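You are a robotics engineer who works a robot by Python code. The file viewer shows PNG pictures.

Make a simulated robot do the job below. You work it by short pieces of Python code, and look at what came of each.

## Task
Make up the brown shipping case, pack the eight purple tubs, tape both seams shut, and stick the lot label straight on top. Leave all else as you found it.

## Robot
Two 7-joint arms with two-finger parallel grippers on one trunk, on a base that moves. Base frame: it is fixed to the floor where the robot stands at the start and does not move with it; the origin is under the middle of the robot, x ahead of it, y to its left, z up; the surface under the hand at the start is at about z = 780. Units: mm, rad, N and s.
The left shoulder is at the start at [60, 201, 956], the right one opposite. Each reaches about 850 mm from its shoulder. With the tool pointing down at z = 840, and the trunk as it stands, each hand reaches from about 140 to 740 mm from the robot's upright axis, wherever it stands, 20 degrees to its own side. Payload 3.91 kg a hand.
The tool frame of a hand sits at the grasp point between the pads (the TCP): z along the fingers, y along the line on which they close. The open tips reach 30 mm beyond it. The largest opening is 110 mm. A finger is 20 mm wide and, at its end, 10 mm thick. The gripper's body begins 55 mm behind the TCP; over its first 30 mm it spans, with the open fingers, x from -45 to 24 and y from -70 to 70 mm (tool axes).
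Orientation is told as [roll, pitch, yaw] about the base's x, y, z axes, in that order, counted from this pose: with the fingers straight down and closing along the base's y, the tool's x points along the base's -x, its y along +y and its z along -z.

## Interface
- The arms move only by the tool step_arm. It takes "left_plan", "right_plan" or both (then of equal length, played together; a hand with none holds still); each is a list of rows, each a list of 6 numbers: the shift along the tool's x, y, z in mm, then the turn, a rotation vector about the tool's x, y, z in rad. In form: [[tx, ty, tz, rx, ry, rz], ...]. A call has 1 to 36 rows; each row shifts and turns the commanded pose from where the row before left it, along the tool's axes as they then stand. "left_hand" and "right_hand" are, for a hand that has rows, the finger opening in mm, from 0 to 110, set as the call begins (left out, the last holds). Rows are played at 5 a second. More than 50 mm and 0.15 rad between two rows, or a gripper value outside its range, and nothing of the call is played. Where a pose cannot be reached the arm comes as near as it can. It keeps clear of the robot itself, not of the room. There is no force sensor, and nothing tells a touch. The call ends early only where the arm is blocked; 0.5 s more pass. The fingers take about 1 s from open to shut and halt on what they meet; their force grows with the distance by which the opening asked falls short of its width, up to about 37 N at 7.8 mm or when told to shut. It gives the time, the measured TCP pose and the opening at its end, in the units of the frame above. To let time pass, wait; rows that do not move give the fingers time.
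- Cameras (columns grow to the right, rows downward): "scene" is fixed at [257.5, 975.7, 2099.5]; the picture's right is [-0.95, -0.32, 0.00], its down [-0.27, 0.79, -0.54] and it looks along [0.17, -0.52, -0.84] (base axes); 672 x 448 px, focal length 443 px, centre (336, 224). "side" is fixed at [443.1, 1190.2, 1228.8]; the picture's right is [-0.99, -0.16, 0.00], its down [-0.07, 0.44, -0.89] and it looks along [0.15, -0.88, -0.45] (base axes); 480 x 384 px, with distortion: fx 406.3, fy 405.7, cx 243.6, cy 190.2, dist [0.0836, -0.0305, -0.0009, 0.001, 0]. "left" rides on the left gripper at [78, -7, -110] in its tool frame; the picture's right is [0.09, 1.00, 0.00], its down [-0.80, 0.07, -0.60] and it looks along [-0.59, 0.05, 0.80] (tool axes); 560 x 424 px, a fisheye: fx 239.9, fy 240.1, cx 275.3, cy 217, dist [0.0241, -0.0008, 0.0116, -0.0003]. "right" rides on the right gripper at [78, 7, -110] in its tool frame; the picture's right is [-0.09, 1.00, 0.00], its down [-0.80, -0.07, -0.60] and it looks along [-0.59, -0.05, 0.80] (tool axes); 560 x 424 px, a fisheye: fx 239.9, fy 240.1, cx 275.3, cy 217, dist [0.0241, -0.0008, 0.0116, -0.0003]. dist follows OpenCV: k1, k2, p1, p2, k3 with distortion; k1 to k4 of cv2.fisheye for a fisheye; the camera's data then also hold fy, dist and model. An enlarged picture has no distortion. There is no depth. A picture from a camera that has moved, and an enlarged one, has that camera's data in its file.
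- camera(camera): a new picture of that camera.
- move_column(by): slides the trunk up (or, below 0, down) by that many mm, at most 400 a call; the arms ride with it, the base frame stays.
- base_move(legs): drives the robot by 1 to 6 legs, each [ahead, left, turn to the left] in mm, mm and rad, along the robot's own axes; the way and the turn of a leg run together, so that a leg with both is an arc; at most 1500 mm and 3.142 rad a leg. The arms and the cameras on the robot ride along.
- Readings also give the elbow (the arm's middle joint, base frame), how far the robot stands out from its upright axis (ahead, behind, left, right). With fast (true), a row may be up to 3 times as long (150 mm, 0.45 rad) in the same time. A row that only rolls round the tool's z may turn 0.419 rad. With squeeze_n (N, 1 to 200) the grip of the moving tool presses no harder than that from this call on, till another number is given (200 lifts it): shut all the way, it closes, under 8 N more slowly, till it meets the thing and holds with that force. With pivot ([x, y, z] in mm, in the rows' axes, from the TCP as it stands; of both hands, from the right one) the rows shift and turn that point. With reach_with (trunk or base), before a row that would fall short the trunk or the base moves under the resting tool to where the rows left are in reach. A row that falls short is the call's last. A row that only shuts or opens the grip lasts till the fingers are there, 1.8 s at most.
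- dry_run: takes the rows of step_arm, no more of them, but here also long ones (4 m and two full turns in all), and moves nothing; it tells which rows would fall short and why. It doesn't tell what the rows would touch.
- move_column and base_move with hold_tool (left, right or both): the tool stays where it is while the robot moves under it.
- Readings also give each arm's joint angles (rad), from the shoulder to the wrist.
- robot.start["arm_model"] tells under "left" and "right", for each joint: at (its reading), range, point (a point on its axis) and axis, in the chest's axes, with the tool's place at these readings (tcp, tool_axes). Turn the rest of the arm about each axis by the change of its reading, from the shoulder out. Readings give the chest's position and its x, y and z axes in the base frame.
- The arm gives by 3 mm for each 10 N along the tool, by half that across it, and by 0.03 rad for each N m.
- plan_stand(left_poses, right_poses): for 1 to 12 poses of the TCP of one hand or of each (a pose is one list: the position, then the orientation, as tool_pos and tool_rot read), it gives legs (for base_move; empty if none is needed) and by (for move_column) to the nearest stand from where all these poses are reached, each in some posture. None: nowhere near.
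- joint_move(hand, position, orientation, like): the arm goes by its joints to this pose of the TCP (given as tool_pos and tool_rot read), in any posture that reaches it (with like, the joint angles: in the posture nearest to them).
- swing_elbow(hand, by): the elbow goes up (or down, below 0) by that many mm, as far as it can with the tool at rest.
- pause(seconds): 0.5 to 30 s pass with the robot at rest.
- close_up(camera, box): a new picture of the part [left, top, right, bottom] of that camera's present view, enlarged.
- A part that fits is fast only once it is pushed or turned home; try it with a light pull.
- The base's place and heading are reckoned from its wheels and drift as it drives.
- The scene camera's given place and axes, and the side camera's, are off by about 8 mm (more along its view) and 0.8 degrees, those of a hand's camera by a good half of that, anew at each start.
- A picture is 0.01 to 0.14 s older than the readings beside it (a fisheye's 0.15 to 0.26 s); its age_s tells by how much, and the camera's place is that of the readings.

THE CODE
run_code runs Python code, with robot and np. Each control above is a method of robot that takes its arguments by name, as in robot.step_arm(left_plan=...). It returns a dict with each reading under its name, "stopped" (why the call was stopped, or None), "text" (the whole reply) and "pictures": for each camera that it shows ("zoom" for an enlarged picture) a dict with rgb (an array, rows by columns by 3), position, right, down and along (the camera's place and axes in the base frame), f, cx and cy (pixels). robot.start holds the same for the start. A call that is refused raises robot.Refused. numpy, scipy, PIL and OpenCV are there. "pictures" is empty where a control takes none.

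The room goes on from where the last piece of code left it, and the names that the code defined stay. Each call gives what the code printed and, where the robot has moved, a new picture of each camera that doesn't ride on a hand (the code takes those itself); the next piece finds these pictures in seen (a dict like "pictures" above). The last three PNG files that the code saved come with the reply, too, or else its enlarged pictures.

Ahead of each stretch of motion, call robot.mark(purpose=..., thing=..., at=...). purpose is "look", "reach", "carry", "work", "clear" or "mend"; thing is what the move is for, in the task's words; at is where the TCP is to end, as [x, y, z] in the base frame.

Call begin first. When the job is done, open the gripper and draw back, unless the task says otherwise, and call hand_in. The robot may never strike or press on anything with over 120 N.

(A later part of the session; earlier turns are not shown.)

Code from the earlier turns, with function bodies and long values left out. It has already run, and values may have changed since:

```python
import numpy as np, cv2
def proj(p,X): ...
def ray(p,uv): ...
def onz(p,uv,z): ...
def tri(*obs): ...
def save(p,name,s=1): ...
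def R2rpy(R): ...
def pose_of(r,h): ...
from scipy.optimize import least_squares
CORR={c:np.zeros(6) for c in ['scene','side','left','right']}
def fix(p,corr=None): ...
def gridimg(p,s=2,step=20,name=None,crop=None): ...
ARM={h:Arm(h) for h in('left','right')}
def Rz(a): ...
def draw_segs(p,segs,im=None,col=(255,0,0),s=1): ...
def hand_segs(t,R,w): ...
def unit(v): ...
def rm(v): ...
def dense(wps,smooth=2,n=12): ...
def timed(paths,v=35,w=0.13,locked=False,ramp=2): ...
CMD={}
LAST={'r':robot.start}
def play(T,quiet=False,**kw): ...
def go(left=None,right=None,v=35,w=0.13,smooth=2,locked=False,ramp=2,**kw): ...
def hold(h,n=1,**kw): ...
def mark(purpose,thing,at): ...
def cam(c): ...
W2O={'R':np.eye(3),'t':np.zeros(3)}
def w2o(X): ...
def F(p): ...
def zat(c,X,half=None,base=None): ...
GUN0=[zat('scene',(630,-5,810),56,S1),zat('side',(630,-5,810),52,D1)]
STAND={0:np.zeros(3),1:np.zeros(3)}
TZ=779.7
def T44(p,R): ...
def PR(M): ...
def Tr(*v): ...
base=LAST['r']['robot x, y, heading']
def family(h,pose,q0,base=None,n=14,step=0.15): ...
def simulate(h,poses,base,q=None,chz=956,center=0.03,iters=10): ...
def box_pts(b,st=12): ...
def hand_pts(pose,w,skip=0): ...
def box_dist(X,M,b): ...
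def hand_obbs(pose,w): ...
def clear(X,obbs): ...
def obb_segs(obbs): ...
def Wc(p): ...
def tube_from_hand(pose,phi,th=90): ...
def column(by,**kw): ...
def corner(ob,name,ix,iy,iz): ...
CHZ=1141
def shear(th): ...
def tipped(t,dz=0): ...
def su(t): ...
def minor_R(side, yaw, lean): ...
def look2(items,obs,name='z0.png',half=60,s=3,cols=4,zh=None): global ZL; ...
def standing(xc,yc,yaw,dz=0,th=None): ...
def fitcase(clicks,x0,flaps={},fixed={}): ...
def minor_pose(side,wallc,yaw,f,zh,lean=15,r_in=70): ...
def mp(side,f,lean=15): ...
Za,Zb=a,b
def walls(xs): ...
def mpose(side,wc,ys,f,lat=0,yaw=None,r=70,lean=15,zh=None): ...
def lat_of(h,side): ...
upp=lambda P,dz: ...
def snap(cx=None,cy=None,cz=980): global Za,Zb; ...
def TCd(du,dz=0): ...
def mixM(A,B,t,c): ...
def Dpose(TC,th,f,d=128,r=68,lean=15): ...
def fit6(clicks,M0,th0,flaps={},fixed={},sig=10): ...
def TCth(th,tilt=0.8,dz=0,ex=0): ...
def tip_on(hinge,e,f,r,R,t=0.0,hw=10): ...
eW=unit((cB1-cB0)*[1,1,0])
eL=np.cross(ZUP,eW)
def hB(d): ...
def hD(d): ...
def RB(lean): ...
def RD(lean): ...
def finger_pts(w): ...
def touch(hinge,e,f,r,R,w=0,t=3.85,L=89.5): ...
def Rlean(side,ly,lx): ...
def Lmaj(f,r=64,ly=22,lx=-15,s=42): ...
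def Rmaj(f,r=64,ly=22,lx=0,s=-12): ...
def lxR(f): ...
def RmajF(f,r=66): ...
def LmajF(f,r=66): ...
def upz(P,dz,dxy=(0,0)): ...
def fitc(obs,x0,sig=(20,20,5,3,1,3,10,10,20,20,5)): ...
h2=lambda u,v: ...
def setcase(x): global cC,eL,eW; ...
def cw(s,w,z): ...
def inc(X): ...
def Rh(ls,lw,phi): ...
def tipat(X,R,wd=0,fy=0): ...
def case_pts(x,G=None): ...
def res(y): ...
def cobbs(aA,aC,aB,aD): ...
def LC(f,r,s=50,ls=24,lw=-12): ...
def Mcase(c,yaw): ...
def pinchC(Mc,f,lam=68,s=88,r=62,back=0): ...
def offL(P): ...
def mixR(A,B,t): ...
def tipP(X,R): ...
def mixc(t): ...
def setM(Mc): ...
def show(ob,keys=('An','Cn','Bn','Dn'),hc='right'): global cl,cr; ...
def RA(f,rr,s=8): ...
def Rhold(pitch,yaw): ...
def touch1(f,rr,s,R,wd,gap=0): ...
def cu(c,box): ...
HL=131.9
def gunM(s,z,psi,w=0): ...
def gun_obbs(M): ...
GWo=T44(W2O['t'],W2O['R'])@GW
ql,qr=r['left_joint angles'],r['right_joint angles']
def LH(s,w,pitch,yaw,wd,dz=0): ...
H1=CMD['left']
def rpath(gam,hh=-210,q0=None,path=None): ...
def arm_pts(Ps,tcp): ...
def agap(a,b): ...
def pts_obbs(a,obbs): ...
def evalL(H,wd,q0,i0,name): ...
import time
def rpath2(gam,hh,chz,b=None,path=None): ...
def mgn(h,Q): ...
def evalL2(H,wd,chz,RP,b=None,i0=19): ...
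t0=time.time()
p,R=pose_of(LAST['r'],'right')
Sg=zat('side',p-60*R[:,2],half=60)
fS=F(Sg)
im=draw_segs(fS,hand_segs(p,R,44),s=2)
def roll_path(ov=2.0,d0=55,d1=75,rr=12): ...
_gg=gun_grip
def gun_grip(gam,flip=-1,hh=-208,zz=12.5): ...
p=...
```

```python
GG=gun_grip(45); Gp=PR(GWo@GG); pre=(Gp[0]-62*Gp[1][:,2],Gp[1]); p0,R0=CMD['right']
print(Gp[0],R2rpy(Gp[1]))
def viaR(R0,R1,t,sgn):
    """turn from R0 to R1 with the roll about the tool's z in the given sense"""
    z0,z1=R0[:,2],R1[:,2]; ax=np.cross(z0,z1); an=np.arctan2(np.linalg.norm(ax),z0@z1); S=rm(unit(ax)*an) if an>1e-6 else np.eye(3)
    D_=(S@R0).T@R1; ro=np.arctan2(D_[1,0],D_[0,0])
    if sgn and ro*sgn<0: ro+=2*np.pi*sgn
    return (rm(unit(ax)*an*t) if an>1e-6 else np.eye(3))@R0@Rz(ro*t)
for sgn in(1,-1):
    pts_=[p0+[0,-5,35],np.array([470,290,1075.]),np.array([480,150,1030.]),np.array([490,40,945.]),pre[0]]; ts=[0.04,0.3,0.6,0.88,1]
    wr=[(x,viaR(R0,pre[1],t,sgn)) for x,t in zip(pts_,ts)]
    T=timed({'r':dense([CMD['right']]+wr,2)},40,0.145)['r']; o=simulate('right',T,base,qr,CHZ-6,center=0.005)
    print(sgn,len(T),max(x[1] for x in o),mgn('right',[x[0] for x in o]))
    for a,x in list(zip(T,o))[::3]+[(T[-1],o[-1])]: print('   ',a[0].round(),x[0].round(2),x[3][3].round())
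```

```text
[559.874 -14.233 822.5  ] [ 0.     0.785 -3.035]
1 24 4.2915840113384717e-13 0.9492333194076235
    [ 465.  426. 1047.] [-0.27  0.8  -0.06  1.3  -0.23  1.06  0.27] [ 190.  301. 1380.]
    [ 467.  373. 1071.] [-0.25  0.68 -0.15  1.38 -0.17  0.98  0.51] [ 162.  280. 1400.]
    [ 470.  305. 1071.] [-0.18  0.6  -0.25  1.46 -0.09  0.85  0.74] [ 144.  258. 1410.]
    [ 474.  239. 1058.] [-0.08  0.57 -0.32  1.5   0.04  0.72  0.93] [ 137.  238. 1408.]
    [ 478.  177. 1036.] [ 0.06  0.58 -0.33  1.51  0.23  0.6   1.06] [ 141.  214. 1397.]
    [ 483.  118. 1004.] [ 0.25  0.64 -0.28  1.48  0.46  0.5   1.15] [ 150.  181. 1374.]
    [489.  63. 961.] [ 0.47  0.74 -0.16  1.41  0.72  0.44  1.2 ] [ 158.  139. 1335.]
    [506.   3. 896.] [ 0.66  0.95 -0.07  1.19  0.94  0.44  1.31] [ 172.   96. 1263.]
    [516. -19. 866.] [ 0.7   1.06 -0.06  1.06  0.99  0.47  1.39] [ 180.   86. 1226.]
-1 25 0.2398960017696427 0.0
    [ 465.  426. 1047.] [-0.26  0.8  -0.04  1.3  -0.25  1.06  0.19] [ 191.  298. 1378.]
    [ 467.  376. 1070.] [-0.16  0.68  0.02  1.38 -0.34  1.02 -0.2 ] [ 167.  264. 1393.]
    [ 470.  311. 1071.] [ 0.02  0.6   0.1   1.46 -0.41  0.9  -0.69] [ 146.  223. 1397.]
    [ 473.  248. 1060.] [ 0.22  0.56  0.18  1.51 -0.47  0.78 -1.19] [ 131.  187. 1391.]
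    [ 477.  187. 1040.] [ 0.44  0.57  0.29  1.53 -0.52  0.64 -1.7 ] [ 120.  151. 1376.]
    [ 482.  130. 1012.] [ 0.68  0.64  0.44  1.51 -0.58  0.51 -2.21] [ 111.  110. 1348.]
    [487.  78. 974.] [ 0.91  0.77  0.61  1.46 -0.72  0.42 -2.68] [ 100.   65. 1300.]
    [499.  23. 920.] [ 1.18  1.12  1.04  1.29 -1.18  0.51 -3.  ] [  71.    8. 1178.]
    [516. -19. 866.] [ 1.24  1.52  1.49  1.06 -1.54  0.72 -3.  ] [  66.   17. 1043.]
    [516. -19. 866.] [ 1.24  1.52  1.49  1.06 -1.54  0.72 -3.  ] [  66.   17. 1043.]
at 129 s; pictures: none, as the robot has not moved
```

```python
sgn=1
wr=[(x,viaR(R0,pre[1],t,sgn)) for x,t in zip(pts_,ts)]
TRr=timed({'r':dense([CMD['right']]+wr,2)},40,0.145)['r']
pl,Rl=CMD['left']; TLl=[(pl-[0,0,1.5],Rl),(pl-[0,0,3.3],Rl)]
TRr=[CMD['right']]+TRr; TLl+= [TLl[-1]]*(len(TRr)-2)
mark('reach','tape gun',pre[0])
r=play({'left':TLl,'right':TRr}); H1=CMD['left']
cr=cam('right'); FR=F(cr)
draw_segs(FR,obb_segs(gun_obbs(GWo)),s=2).save('z0.png'); snap(); save(Za,'z1.png'); Lb2=cu('left',[260,120,460,240]); save(Lb2,'z2.png')
```

```text
left pos [ 418.2  531.5 1020.1] err [ 2.6 -5.4  3.5] rot err [-0.012 -0.007  0.003] w 59.6 q [ 0.69  1.1   0.99  1.9  -0.64  0.09 -0.83] elbow [ 192.  958. 1216.]
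right pos [514.6 -19.3 866.9] err [-1.7 -0.4  0.6] rot err [0.001 0.001 0.004] w 44.0 q [ 0.7   1.05 -0.06  1.07  1.    0.48  1.37] elbow [ 176.   86. 1229.]
t 135.1 base [-98.5, 525.2, -0.007] chest [-100.5, 523.9, 1135.6]
at 135 s; pictures: scene, side, z0.png, z1.png, z2.png
```

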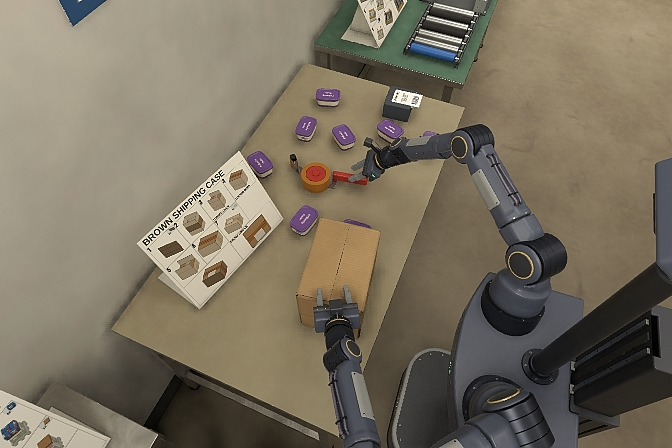

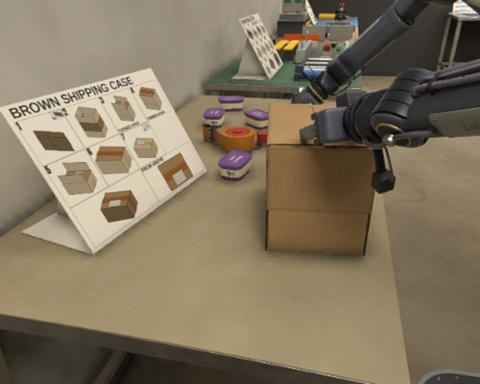

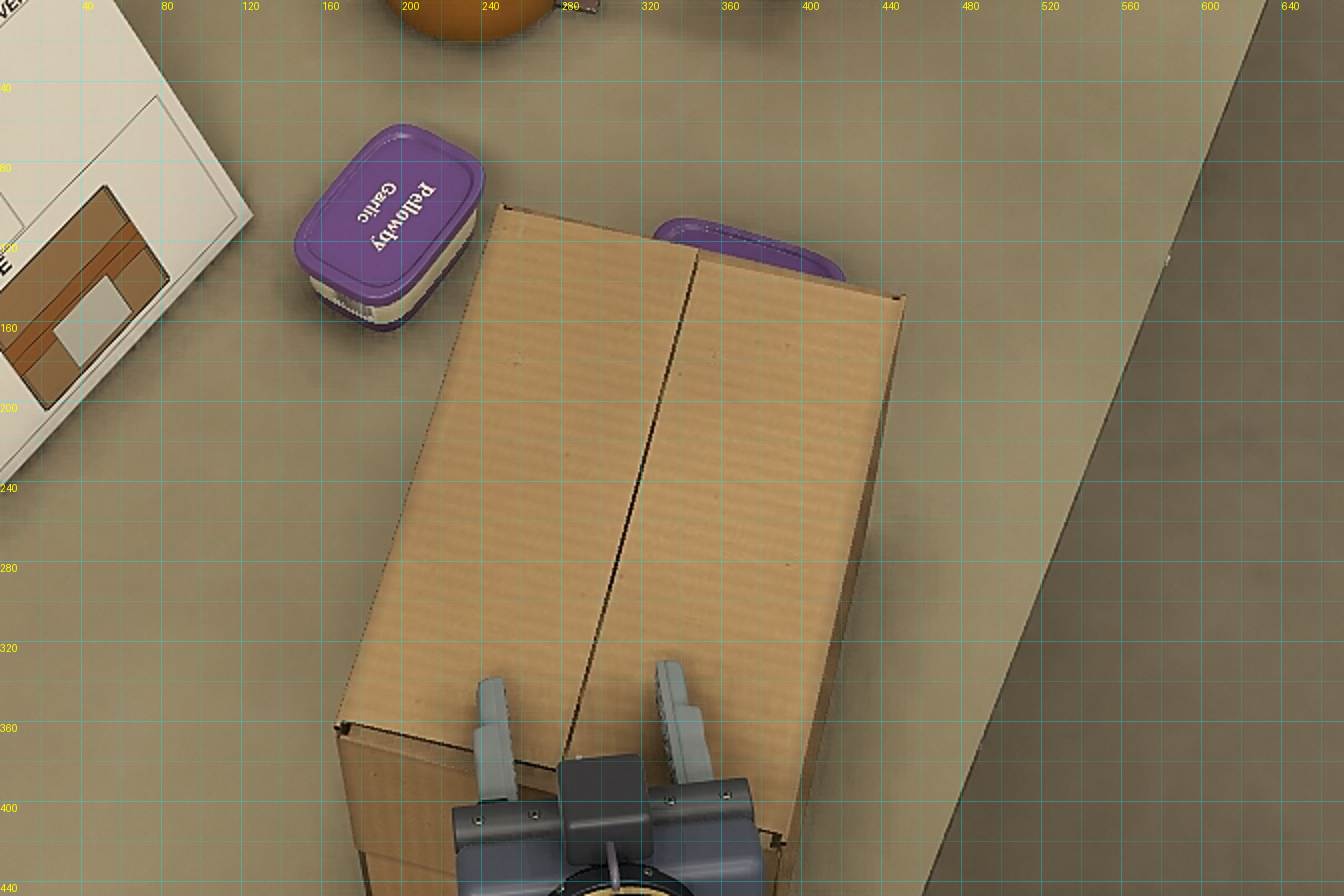

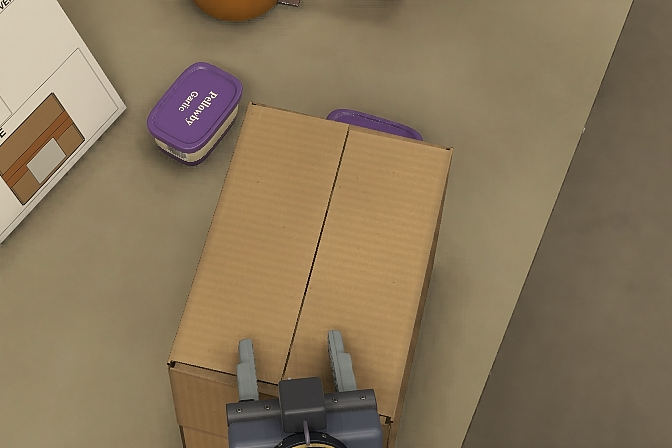

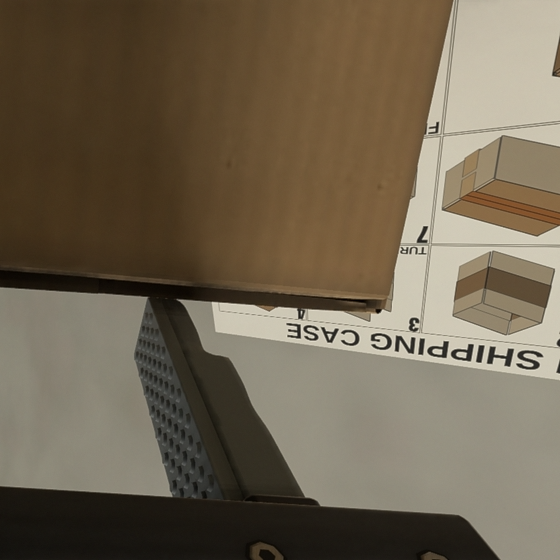

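```python
draw_segs(FR,obb_segs(gun_obbs(GWo)),s=2).save('z0.png')
u,v=proj(FR,(GWo@[-200,42,20,1])[:3]); Rg=cu('right',[u-60,v-70,u+60,v+50]); draw_segs(F(Rg),obb_segs(gun_obbs(GWo)),s=1.6).save('z1.png')
u,v=proj(FR,(GWo@[-50,30,0,1])[:3]); Rg2=cu('right',[u-55,max(0,v-55),u+55,max(0,v-55)+110]); draw_segs(F(Rg2),obb_segs(gun_obbs(GWo)[:1]),s=1.6).save('z2.png')
```

```text
at 135 s; pictures: z0.png, z1.png, z2.png
```

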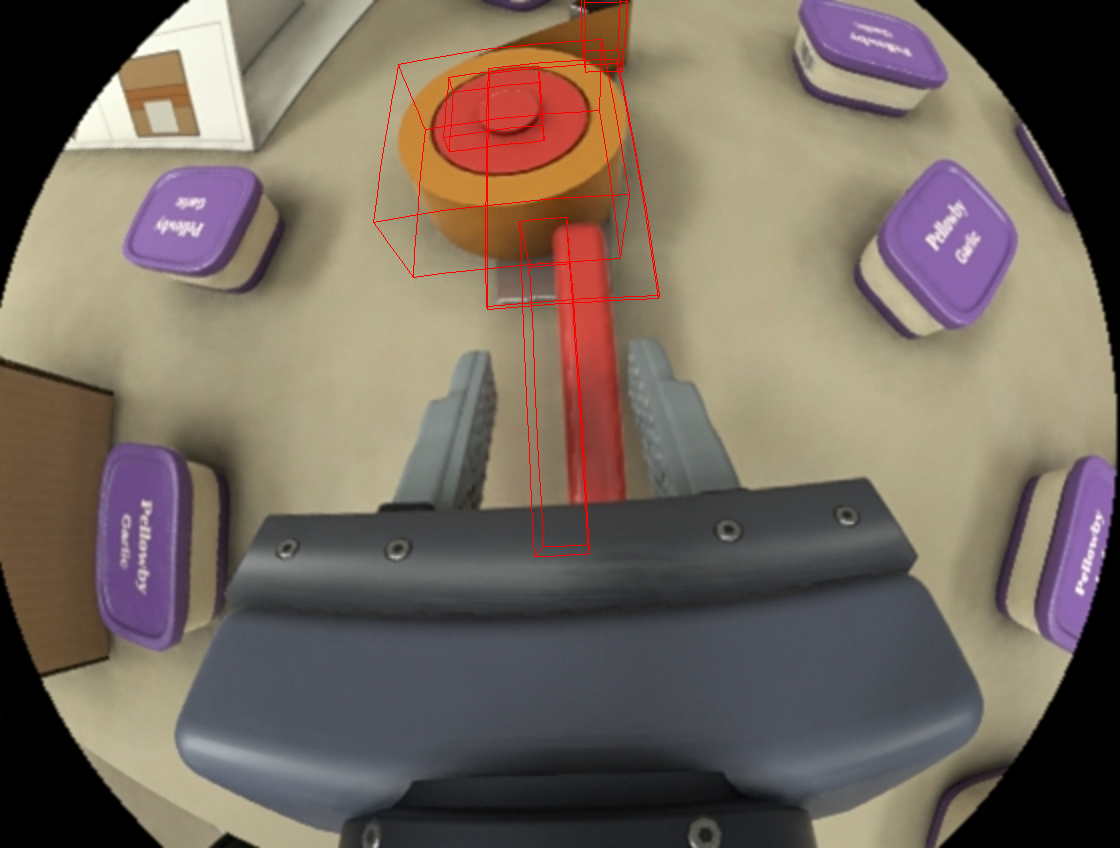

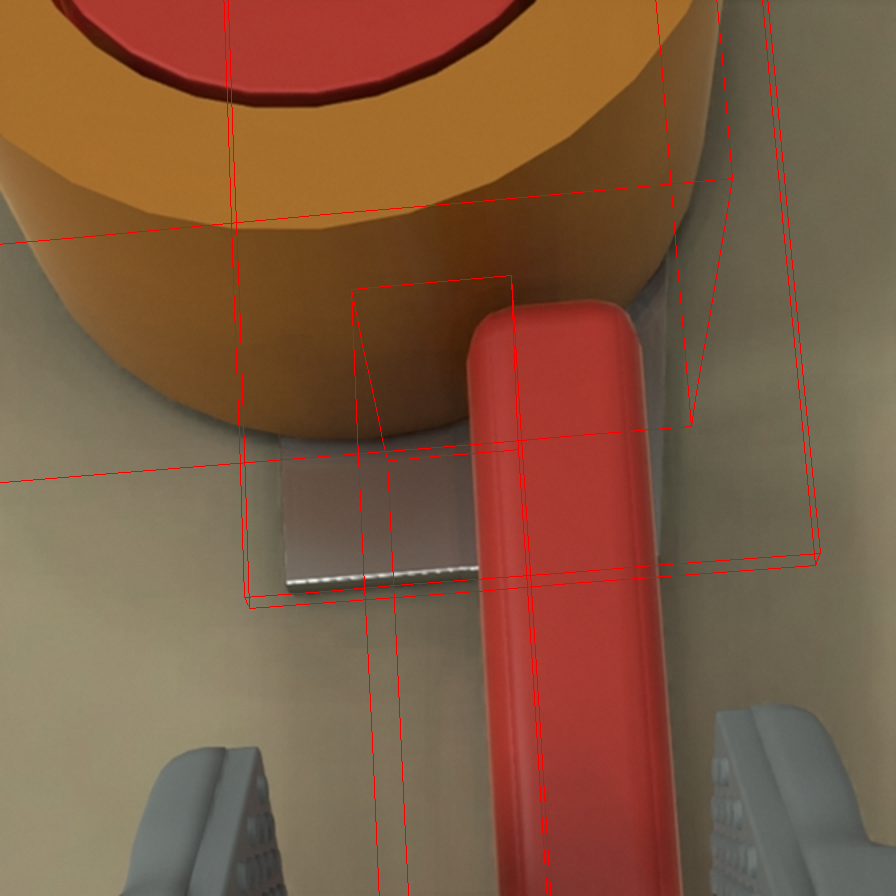

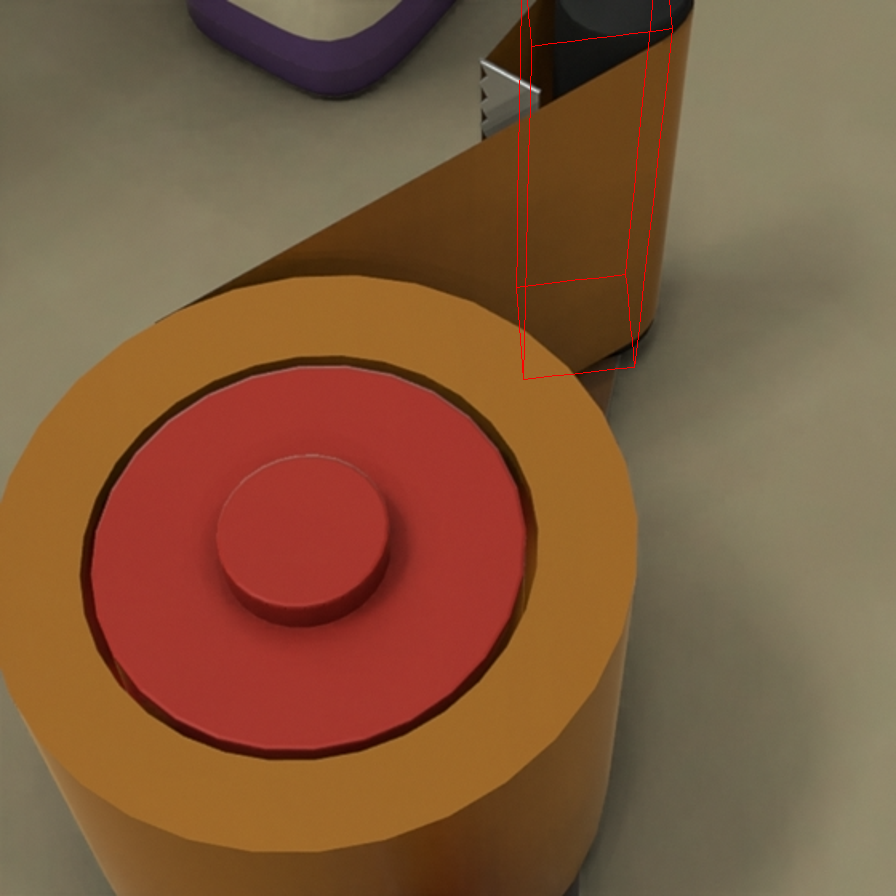

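```python
G1=zat('scene',w2o([680,-10,820]),half=56); G2=zat('side',w2o([715,0,815]),half=40)
u,v=proj(FR,(GWo@[0,0,20,1])[:3]); Rg3=cu('right',[u-40,0,u+40,80])
gridimg(G1,2,20,'z0.png'); gridimg(G2,2,20,'z1.png'); gridimg(Rg3,1.6,20,'z2.png')
```

```text
at 135 s; pictures: z0.png, z1.png, z2.png
```

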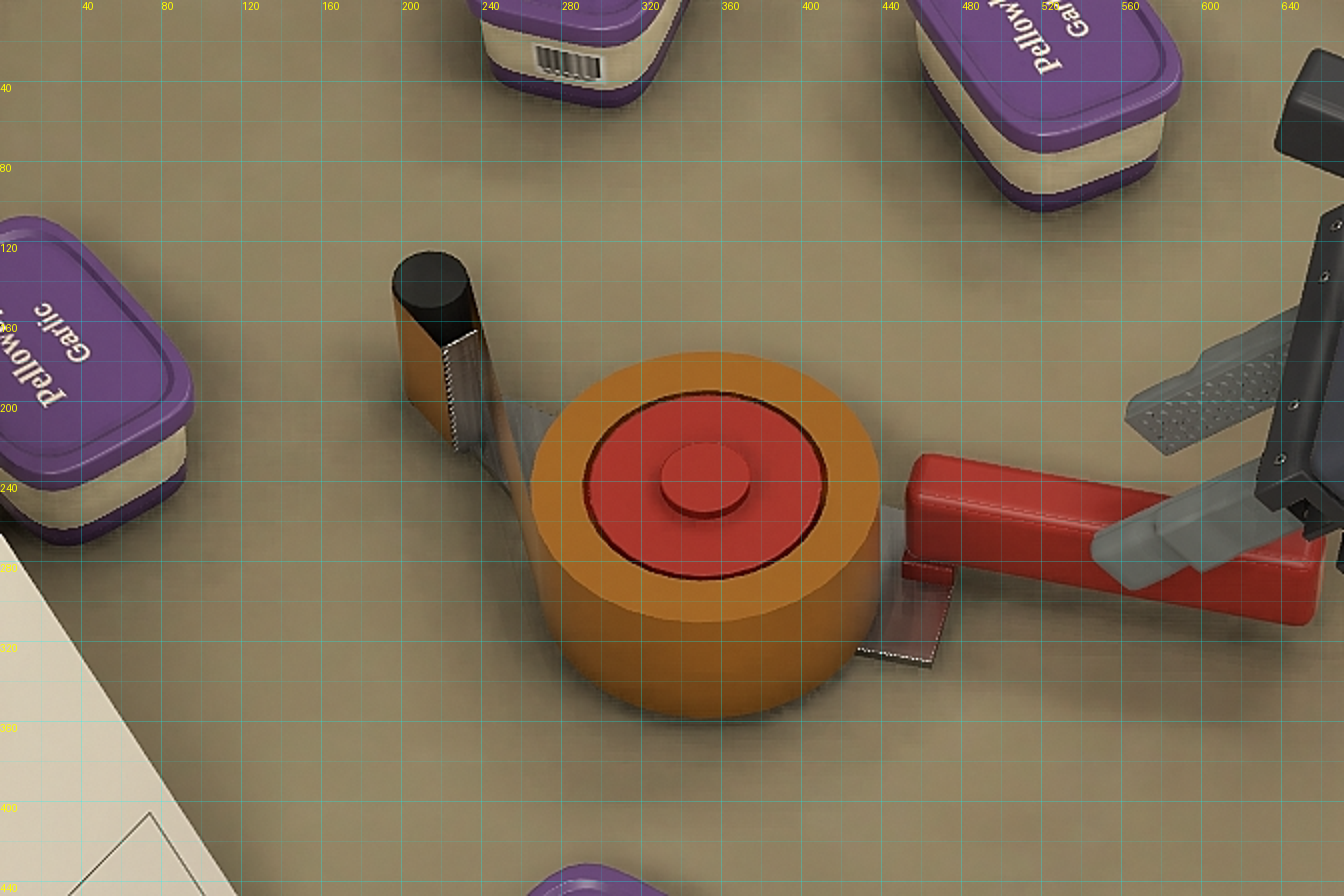

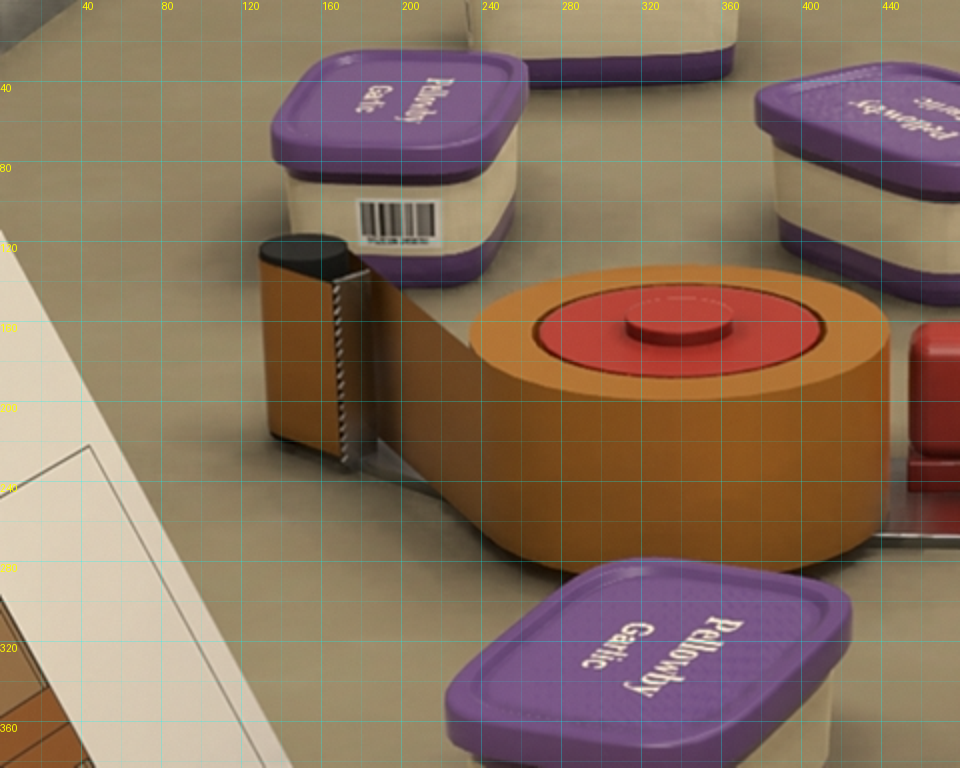

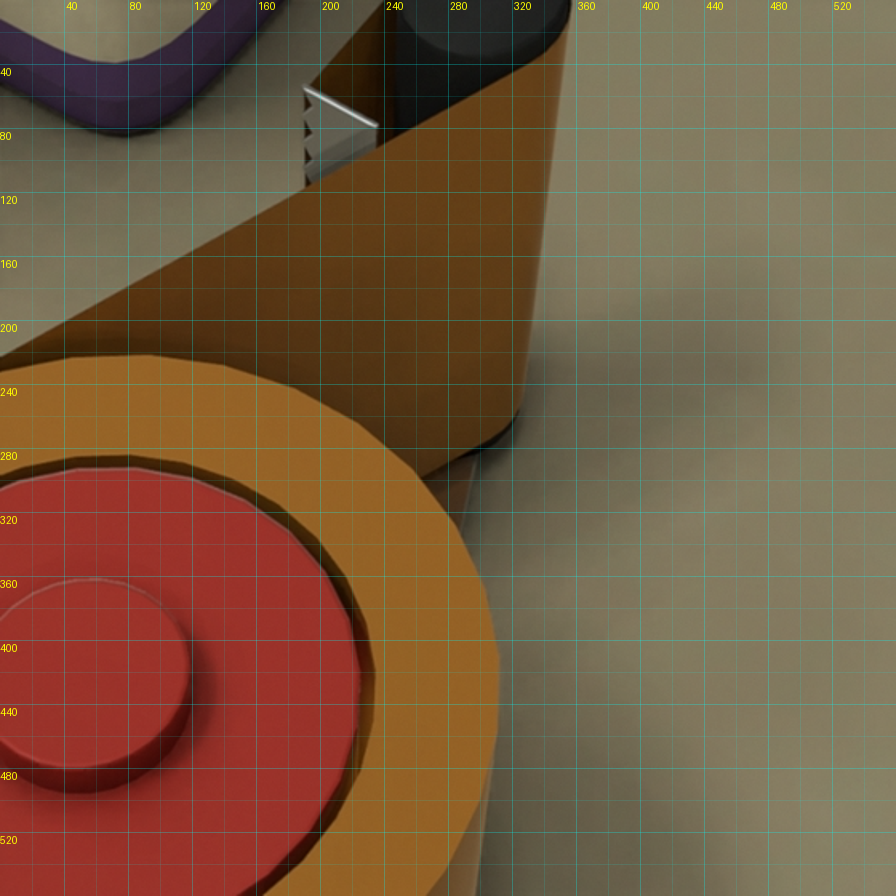

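```python
g1,g2,rg,rg2,rg3=F(G1),F(G2),F(Rg),F(Rg2),F(Rg3); h16=lambda u,v:((u+0.5)/1.6-0.5,(v+0.5)/1.6-0.5)
Gi=np.linalg.inv(GWo); ing=lambda X:(Gi@np.append(X,1))[:3]
pts={'knob':[(g1,h2(705.5,478)),(g2,h2(679,315)),(rg2,h16(302,531))],
'blade tip':[(g1,h2(443,348)),(g2,h2(334,281)),(rg3,h16(304,87))],
'blade root':[(g1,h2(476,331)),(g2,h2(369,270)),(rg3,h16(378,125))],
'roller top':[(g1,h2(430.5,279.5)),(g2,h2(303,248))],
'plate corner':[(g1,h2(931,662)),(rg,h16(288,582))]}
for k,o in pts.items():
    X,e=tri(*o); print(k,ing(X).round(1),X.round(1),e)
    if len(o)==3: X,e=tri(*o[:2]); print('    fixed only',ing(X).round(1),e,' hand ray at that z',ing(onz(o[2][0],o[2][1],X[2])).round(1))
for z in(822,826,830):
    print(z,'handle sides',[ing(onz(rg,h16(*uv),z)).round(1)[:2].tolist() for uv in((469,370),(641,360),(498,890),(681,890))],'front',ing(onz(rg,h16(550,302),z)).round(1))
    print('   scene far top edge',[ing(onz(g1,h2(*uv),z)).round(1)[:2].tolist() for uv in((930,454),(1170,496))],'near highlight',[ing(onz(g1,h2(*uv),z)).round(1)[:2].tolist() for uv in((925,495),(1080,526))])
for z in(792,796): print(z,'scene lower near edge',[ing(onz(g1,h2(*uv),z)).round(1)[:2].tolist() for uv in((960,566),(1300,625))])
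```

```text
knob [-104.1   56.6   26.1] [661.7  10.8 836.1] [2.3, 1.1, 1.7]
    fixed only [-105.1   61.6   28.7] [0.2, 0.2]  hand ray at that z [-105.6   54.9   28.7]
blade tip [-11.   22.1  23.4] [757.9 -13.6 833.4] [2.1, 0.8, 1.6]
    fixed only [-12.1  26.6  25.5] [0.0, 0.0]  hand ray at that z [-12.9  20.8  25.5]
blade root [-19.1  12.6  23.3] [750.9 -24.  833.3] [2.4, 0.8, 1.9]
    fixed only [-20.3  17.7  25.7] [0.0, 0.0]  hand ray at that z [-21.1  11.2  25.7]
roller top [-0.6  0.6 26.1] [770.5 -33.9 836.1] [0.1, 0.1]
plate corner [-177.2   69.4  -31.6] [587.7  15.8 778.4] [1.2, 1.2]
822 handle sides [[-170.4, 38.8], [-171.0, 17.7], [-236.4, 39.0], [-237.9, 17.8]] front [-162.2   28.3   12. ]
   scene far top edge [[-167.3, 23.4], [-243.5, 23.3]] near highlight [[-169.4, 39.8], [-218.7, 41.1]]
826 handle sides [[-172.9, 38.8], [-173.4, 18.1], [-237.4, 39.0], [-238.8, 18.2]] front [-164.9   28.5   16. ]
   scene far top edge [[-168.0, 26.7], [-244.0, 26.5]] near highlight [[-170.1, 43.0], [-219.3, 44.3]]
830 handle sides [[-175.3, 38.7], [-175.9, 18.5], [-238.3, 38.9], [-239.7, 18.6]] front [-167.5   28.6   20. ]
   scene far top edge [[-168.7, 29.9], [-244.5, 29.8]] near highlight [[-170.8, 46.2], [-219.8, 47.5]]
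792 scene lower near edge [[-181.1, 41.3], [-289.6, 40.6]]
796 scene lower near edge [[-181.7, 44.4], [-289.9, 43.7]]
at 135 s; pictures: none, as the robot has not moved
```

```python
p,R=pose_of(LAST['r'],'right')
Ha=zat('scene',p,half=56); Hb=zat('side',p-20*R[:,2],half=40)
draw_segs(F(Ha),hand_segs(p,R,44),s=2).save('z0.png'); draw_segs(F(Hb),hand_segs(p,R,44),s=2).save('z1.png')
u,v=proj(FR,p+20*R[:,2]); Rf=cu('right',[u-70,v-60,u+70,v+80]); draw_segs(F(Rf),hand_segs(p,R,44)[:48],s=1.6).save('z2.png')
print(STAND,W2O,CORR)
```

```text
{0: array([0., 0., 0.]), 1: array([-1.007,  8.168, -0.007])} {'R': array([[ 1.   ,  0.007,  0.   ],
       [-0.007,  1.   ,  0.   ],
       [ 0.   ,  0.   ,  1.   ]]), 't': array([-1.007,  8.168,  0.   ])} {'scene': array([-0.739, -2.378,  4.515,  0.001, -0.002,  0.008]), 'side': array([-2.032, -7.474,  4.142,  0.002,  0.002, -0.006]), 'left': array([ 0.351, -1.564, 11.623, -0.001,  0.003,  0.001]), 'right': array([-1.588,  1.932,  1.294, -0.003, -0.001,  0.004])}
at 135 s; pictures: z0.png, z1.png, z2.png
```

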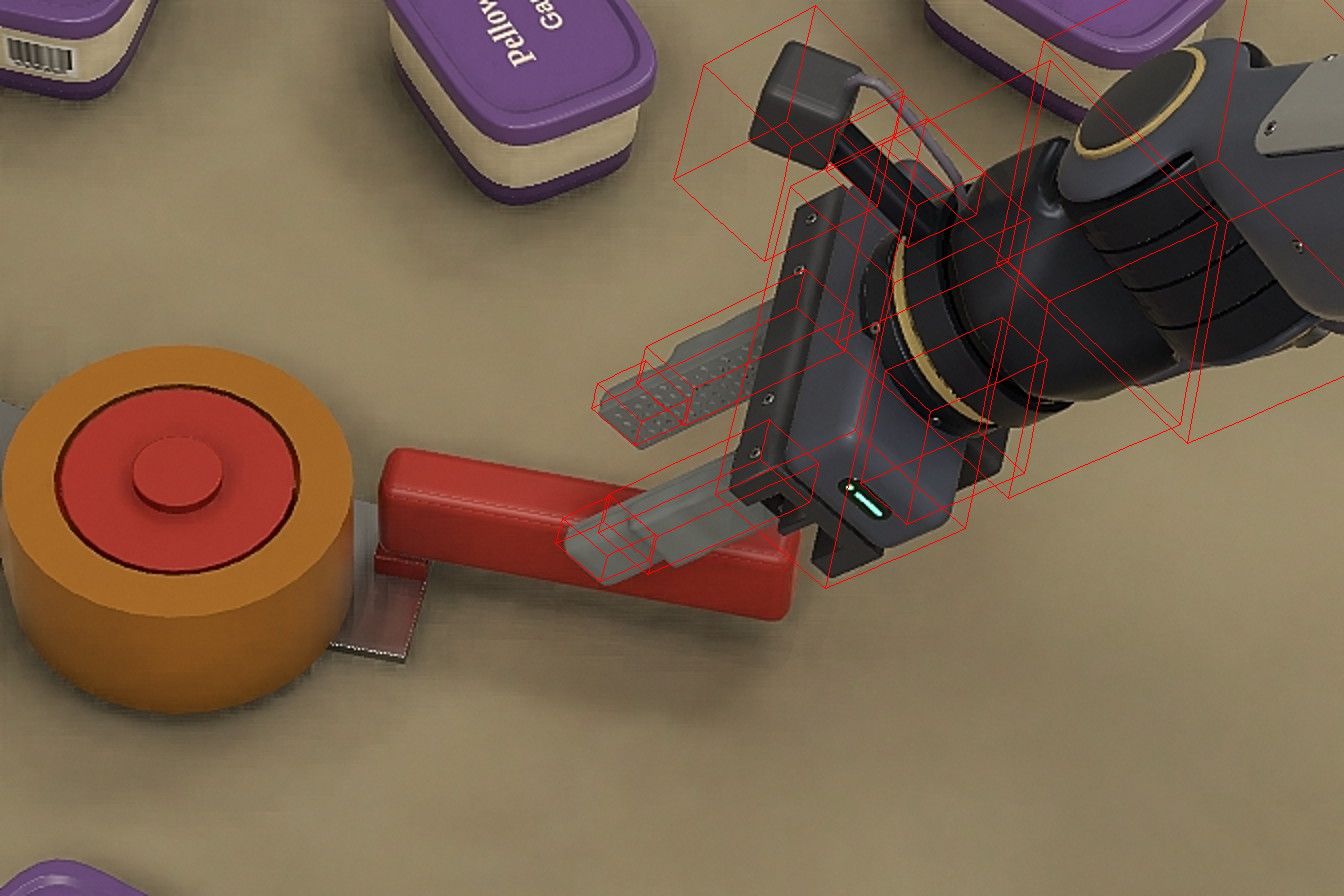

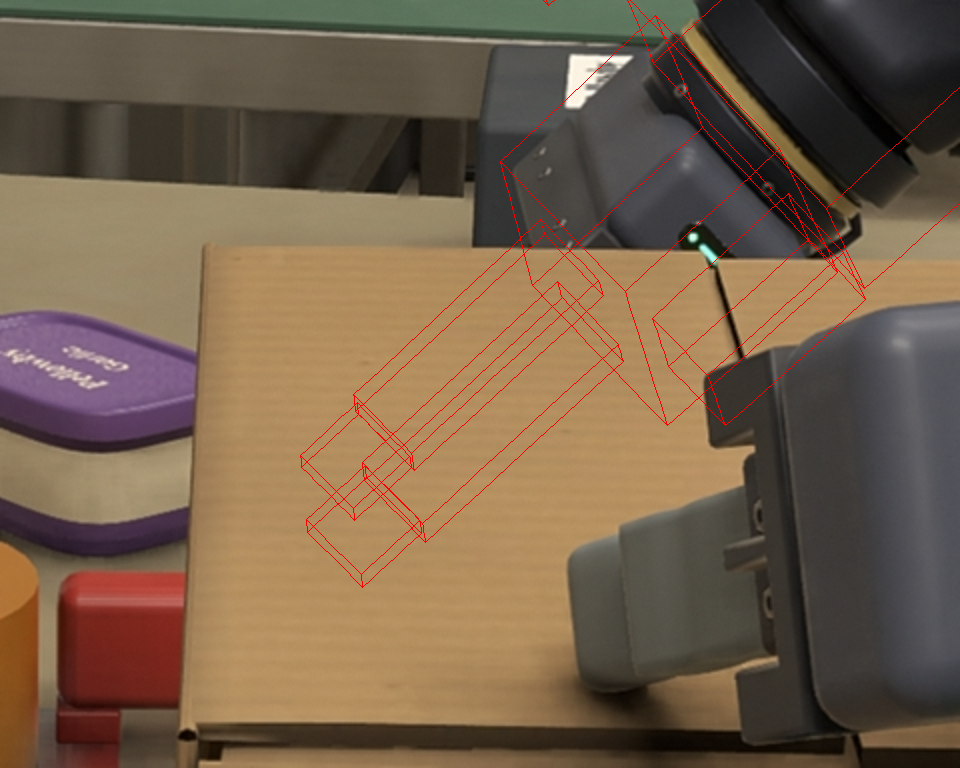

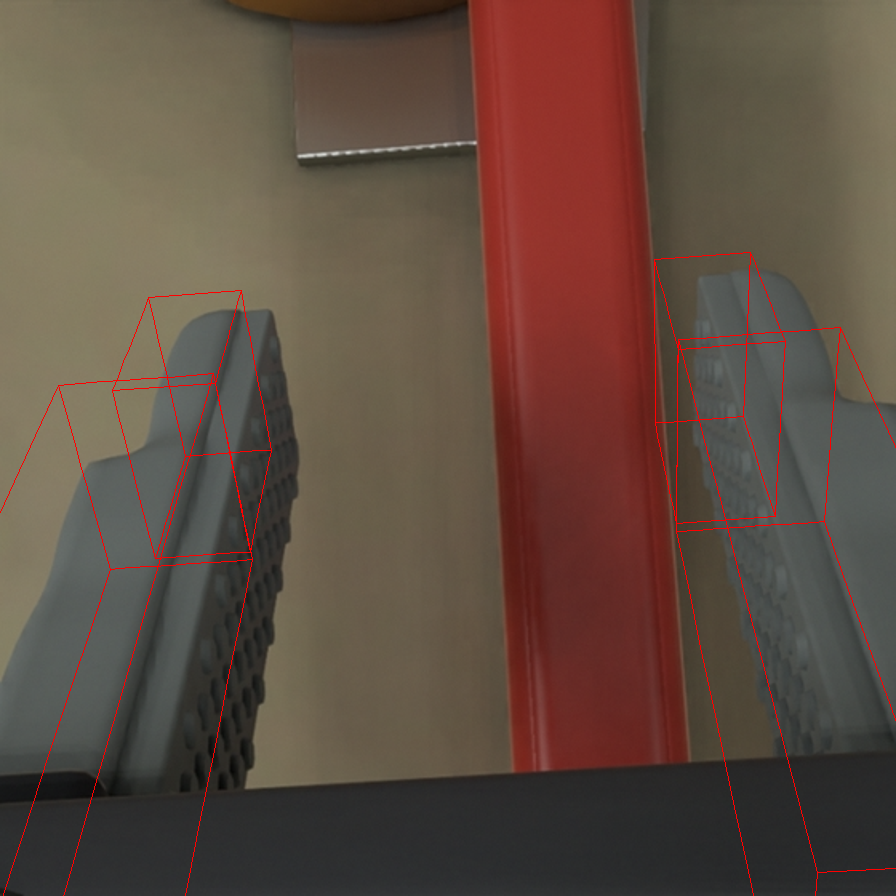

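```python
truth=[(Rg2,h16(302,531),(GWo@[-105.1,61.6,28.7,1])[:3],1.0),(Rg3,h16(304,87),(GWo@[-12.1,26.6,25.5,1])[:3],1.0),(Rg3,h16(378,125),(GWo@[-20.3,17.7,25.7,1])[:3],1.0),
 (Rg,h16(288,582),onz(g1,h2(931,662),TZ+2.5),1.5),(Rf,h16(272,311),p+R@[9,-22,29],0.7),(Rf,h16(698,277),p+R@[9,22,29],0.7)]
c0=CORR['right'].copy()
def res(c):
    r_=[]
    for pic,uv,X,sg in truth:
        o,d=ray(fix(pic,c),uv); v=X-o; r_+=list((v-d*(v@d))/sg)
    return np.concatenate([r_,(c-c0)/[5,3,3,0.006,0.006,0.004]])
s_=least_squares(res,c0); print(s_.x,np.linalg.norm(res(s_.x)[:18].reshape(-1,3),axis=1).round(1))
CORR['right']=s_.x; rg=F(Rg)
print([ing(onz(rg,h16(*uv),827)).round(1)[:2].tolist() for uv in((469,370),(641,360),(498,890),(681,890))])
# the same check for the left camera
pl,Rl=pose_of(LAST['r'],'left'); cl=cam('left'); u,v=proj(F(cl),pl+20*Rl[:,2]); Lf=cu('left',[u-80,v-70,u+80,v+90]); draw_segs(F(Lf),hand_segs(pl,Rl,59.6)[:24],s=1.6).save('z0.png')
```

```text
[-5.253  1.306  2.171 -0.003  0.003  0.01 ] [1.6 0.2 0.8 1.1 1.5 0.2]
[[-172.8, 43.5], [-173.2, 22.9], [-236.7, 43.2], [-238.0, 22.7]]
at 135 s; pictures: z0.png
```

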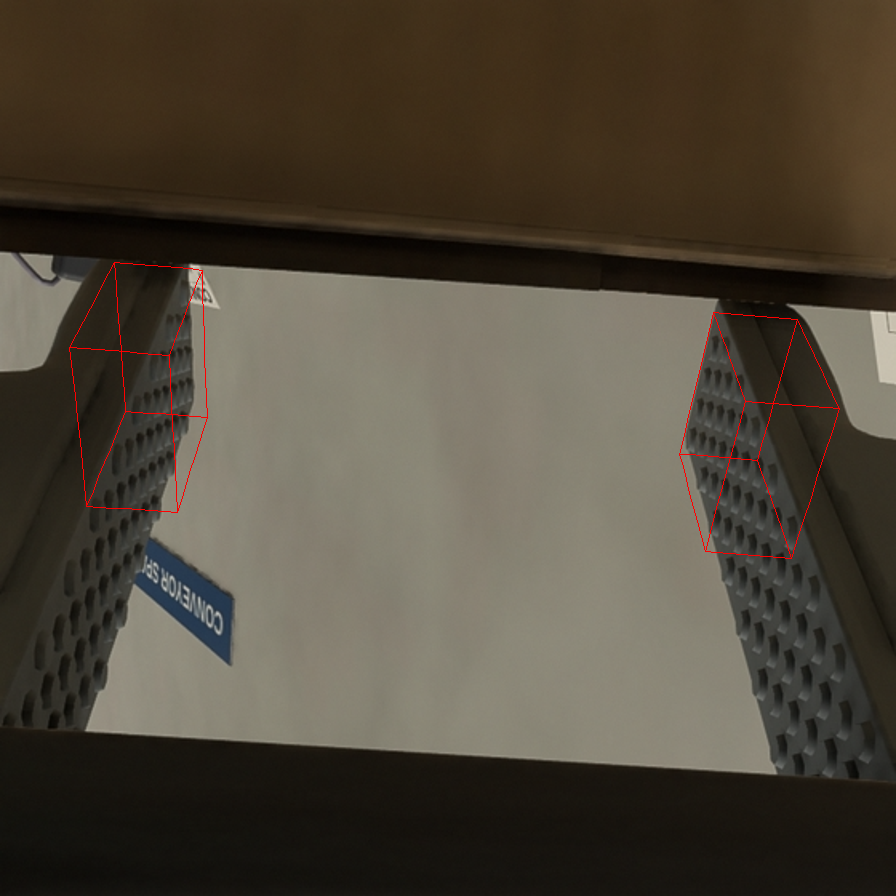

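```python
GG=gun_grip(45,zz=11.5); GG[1,3]=33.2
Gp=PR(GWo@GG); Gp=(Gp[0]+[1.2,0.3,-0.4],Gp[1])
mark('reach','tape gun handle',Gp[0])
r=go(right=[(Gp[0]-40*Gp[1][:,2],Gp[1]),Gp],v=20,smooth=1)
r=hold('right',1,right_hand=0)
cr=cam('right'); FR=F(cr); draw_segs(FR,obb_segs(gun_obbs(GWo)[:1]),s=1.5).save('z0.png')
G1b=zat('scene',w2o([680,-10,820]),half=56); save(G1b,'z1.png',1)
```

```text
left pos [ 418.2  531.6 1020.1] err [ 2.6 -5.3  3.5] rot err [-0.012 -0.007  0.003] w 59.6 q [ 0.69  1.1   0.99  1.9  -0.64  0.09 -0.83] elbow [ 192.  958. 1216.]
right pos [560.4 -20.8 820.3] err [-1.7  2.4 -0.8] rot err [0.002 0.002 0.005] w 44.0 q [ 0.65  1.29 -0.15  0.73  0.95  0.55  1.55] elbow [ 216.  104. 1155.]
t 136.7 base [-98.5, 525.2, -0.007] chest [-100.3, 523.9, 1135.6]
left pos [ 418.2  531.6 1020.1] err [ 2.6 -5.3  3.5] rot err [-0.012 -0.007  0.003] w 59.6 q [ 0.69  1.1   0.99  1.9  -0.64  0.09 -0.83] elbow [ 192.  958. 1216.]
right pos [560.  -21.1 820.3] err [-2.1  2.1 -0.8] rot err [0.002 0.003 0.001] w 21.9 q [ 0.65  1.29 -0.15  0.73  0.95  0.54  1.55] elbow [ 216.  104. 1155.]
t 138.1 base [-98.5, 525.1, -0.007] chest [-100.4, 523.9, 1135.6]
at 138 s; pictures: scene, side, z0.png, z1.png
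```

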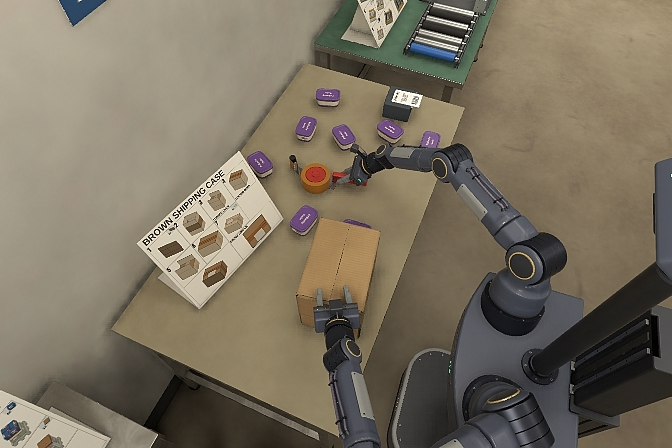

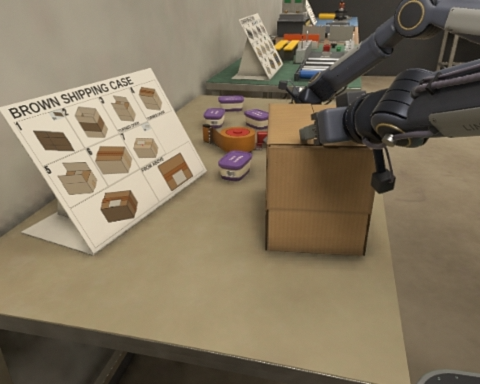

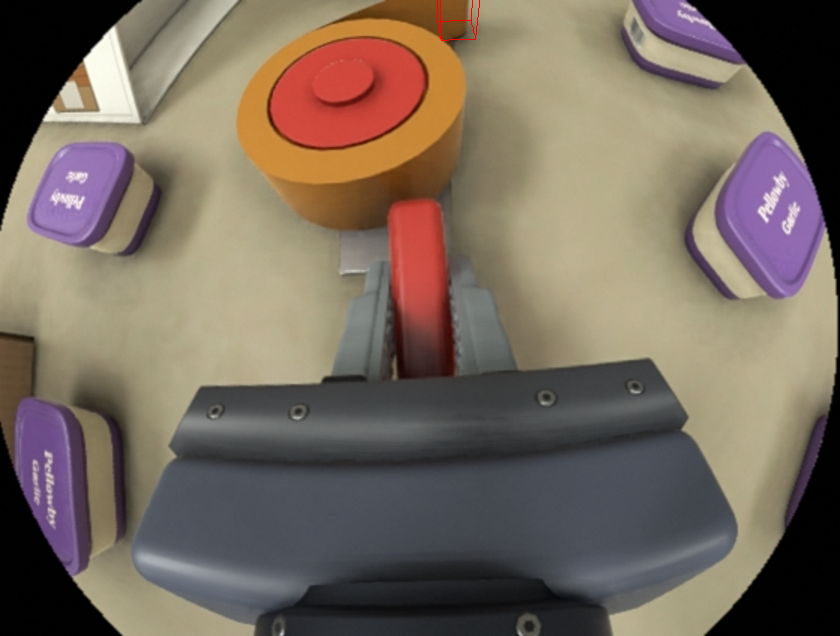

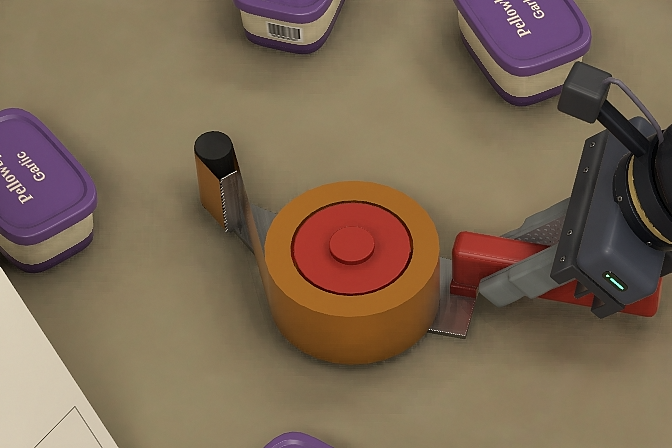

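```python
G2b=zat('side',w2o([715,0,815]),half=40); gridimg(G1b,2,20,'z0.png'); gridimg(G2b,2,20,'z1.png')
r=LAST['r']; qr=r['right_joint angles']; ql=r['left_joint angles']
def gun_obbs(M): return [(M,b) for b in((-12,12,-12,12,-26,26),(-158,-51,8,115,-26,25),(-119,-91,47,76,25,30),(-293,-167,22,44,-16,18),(-179,-60,10,70,-31,-27),(-60,0,-5,35,-31,-27),(-22,-10,15,27,-26,26))]
M0=T44(*CMD['right'])@np.linalg.inv(GG); M1=gunM(-HL-12-16,-55,98)
def mixG(A,B,t,X): return T44(np.array(X,float),mixR(A[:3,:3],B[:3,:3],t))
wG=[Tr(0,0,45)@M0,mixG(M0,M1,0.3,[690,60,890]),mixG(M0,M1,0.7,[545,185,925]),mixG(M0,M1,0.95,M1[:3,3]-25*eL+10*eW),M1]
T=timed({'r':dense([CMD['right']]+[PR(M@GG) for M in wG],2)},32,0.12)['r']; o=simulate('right',T,base,qr,CHZ-6,center=0.005)
ob=cobbs(-90,-90,90,90)
tubs=[(T44(w2o([450,191,TZ]),np.eye(3)),(-55,55,-40,40,0,49)),(T44(w2o([640,200,TZ]),np.eye(3)),(-62,62,-62,62,0,49))]
for a,x in zip(T,o):
    M=T44(*a)@np.linalg.inv(GG); X=np.concatenate([box_pts(b,15)@M[:3,:3].T+M[:3,3] for _,b in gun_obbs(M)])
    print(a[0].round(),M[:3,3].round(),x[0].round(2),round(x[1],1),'low',round(X[:,2].min()),'case',round(box_dist(X,*ob['body'])),'tubs',round(clear(X,tubs)))
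```

```text
[562. -23. 831.] [772. -34. 820.] [ 0.65  1.27 -0.16  0.73  0.94  0.55  1.57] 0.0 low 789 case 236 tubs 67
[560. -24. 850.] [771. -30. 840.] [ 0.64  1.22 -0.16  0.78  0.93  0.56  1.55] 0.0 low 807 case 235 tubs 65
[554. -28. 868.] [764. -18. 860.] [ 0.65  1.16 -0.14  0.83  0.91  0.55  1.43] 0.0 low 822 case 232 tubs 60
[548. -31. 877.] [757.  -5. 871.] [ 0.66  1.13 -0.11  0.87  0.9   0.55  1.3 ] 0.0 low 824 case 228 tubs 56
[541. -35. 886.] [748.   8. 879.] [ 0.68  1.1  -0.09  0.9   0.88  0.55  1.18] 0.0 low 825 case 221 tubs 53
[535. -38. 892.] [737.  21. 884.] [ 0.71  1.07 -0.06  0.92  0.86  0.55  1.06] 0.0 low 823 case 212 tubs 50
[529. -40. 899.] [726.  35. 889.] [ 0.72  1.05 -0.03  0.95  0.84  0.54  0.94] 0.0 low 821 case 201 tubs 46
[524. -40. 908.] [714.  50. 893.] [ 0.74  1.02 -0.    0.99  0.82  0.54  0.82] 0.0 low 821 case 191 tubs 43
[519. -39. 916.] [702.  64. 897.] [0.76 0.99 0.03 1.02 0.8  0.54 0.71] 0.0 low 820 case 183 tubs 40
[514. -37. 926.] [688.  79. 900.] [0.77 0.95 0.05 1.05 0.77 0.53 0.6 ] 0.0 low 821 case 177 tubs 38
[510. -33. 937.] [675.  94. 903.] [0.78 0.92 0.08 1.09 0.75 0.52 0.5 ] 0.0 low 822 case 173 tubs 40
[507. -28. 949.] [661. 110. 907.] [0.79 0.88 0.11 1.13 0.72 0.51 0.4 ] 0.0 low 825 case 169 tubs 46
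[503. -22. 961.] [647. 124. 909.] [0.8  0.85 0.13 1.17 0.7  0.51 0.3 ] 0.0 low 829 case 167 tubs 47
[500. -16. 974.] [632. 137. 912.] [0.8  0.81 0.15 1.21 0.67 0.5  0.22] 0.0 low 833 case 148 tubs 45
[497.  -8. 988.] [617. 149. 915.] [0.8  0.77 0.17 1.24 0.64 0.49 0.13] 0.0 low 839 case 131 tubs 46
[ 495.   -0. 1001.] [603. 160. 917.] [0.8  0.73 0.19 1.28 0.6  0.49 0.05] 0.0 low 846 case 116 tubs 49
[ 492.    9. 1015.] [588. 171. 919.] [ 0.8   0.69  0.21  1.32  0.57  0.48 -0.02] 0.0 low 853 case 101 tubs 52
[ 489.   19. 1028.] [573. 180. 921.] [ 0.8   0.65  0.23  1.35  0.54  0.48 -0.09] 0.0 low 861 case 87 tubs 56
[ 486.   28. 1042.] [559. 186. 922.] [ 0.8   0.62  0.25  1.38  0.5   0.48 -0.16] 0.0 low 870 case 78 tubs 62
[ 482.   41. 1055.] [544. 194. 924.] [ 0.79  0.57  0.27  1.42  0.47  0.47 -0.23] 0.0 low 879 case 69 tubs 70
[ 478.   54. 1067.] [530. 201. 925.] [ 0.79  0.53  0.28  1.46  0.44  0.46 -0.29] 0.0 low 890 case 62 tubs 77
[ 474.   69. 1080.] [516. 208. 927.] [ 0.78  0.49  0.3   1.51  0.4   0.45 -0.35] 0.0 low 901 case 55 tubs 78
[ 469.   85. 1093.] [503. 214. 929.] [ 0.76  0.45  0.31  1.55  0.36  0.44 -0.41] 0.0 low 908 case 49 tubs 81
[ 465.  103. 1105.] [490. 221. 932.] [ 0.74  0.4   0.33  1.59  0.32  0.43 -0.45] 0.0 low 914 case 43 tubs 85
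[ 460.  122. 1117.] [478. 227. 935.] [ 0.71  0.36  0.33  1.64  0.27  0.42 -0.49] 0.0 low 918 case 37 tubs 89
[ 455.  142. 1128.] [468. 234. 938.] [ 0.67  0.31  0.34  1.68  0.22  0.41 -0.52] 0.0 low 923 case 33 tubs 94
[ 449.  166. 1138.] [458. 242. 942.] [ 0.62  0.27  0.33  1.73  0.16  0.4  -0.53] 0.0 low 927 case 26 tubs 98
[ 446.  184. 1142.] [453. 251. 943.] [ 0.57  0.25  0.32  1.76  0.1   0.38 -0.51] 0.0 low 929 case 18 tubs 100
[ 444.  194. 1144.] [450. 257. 943.] [ 0.54  0.24  0.31  1.78  0.07  0.37 -0.5 ] 0.0 low 929 case 13 tubs 101
at 138 s; pictures: z0.png, z1.png
```

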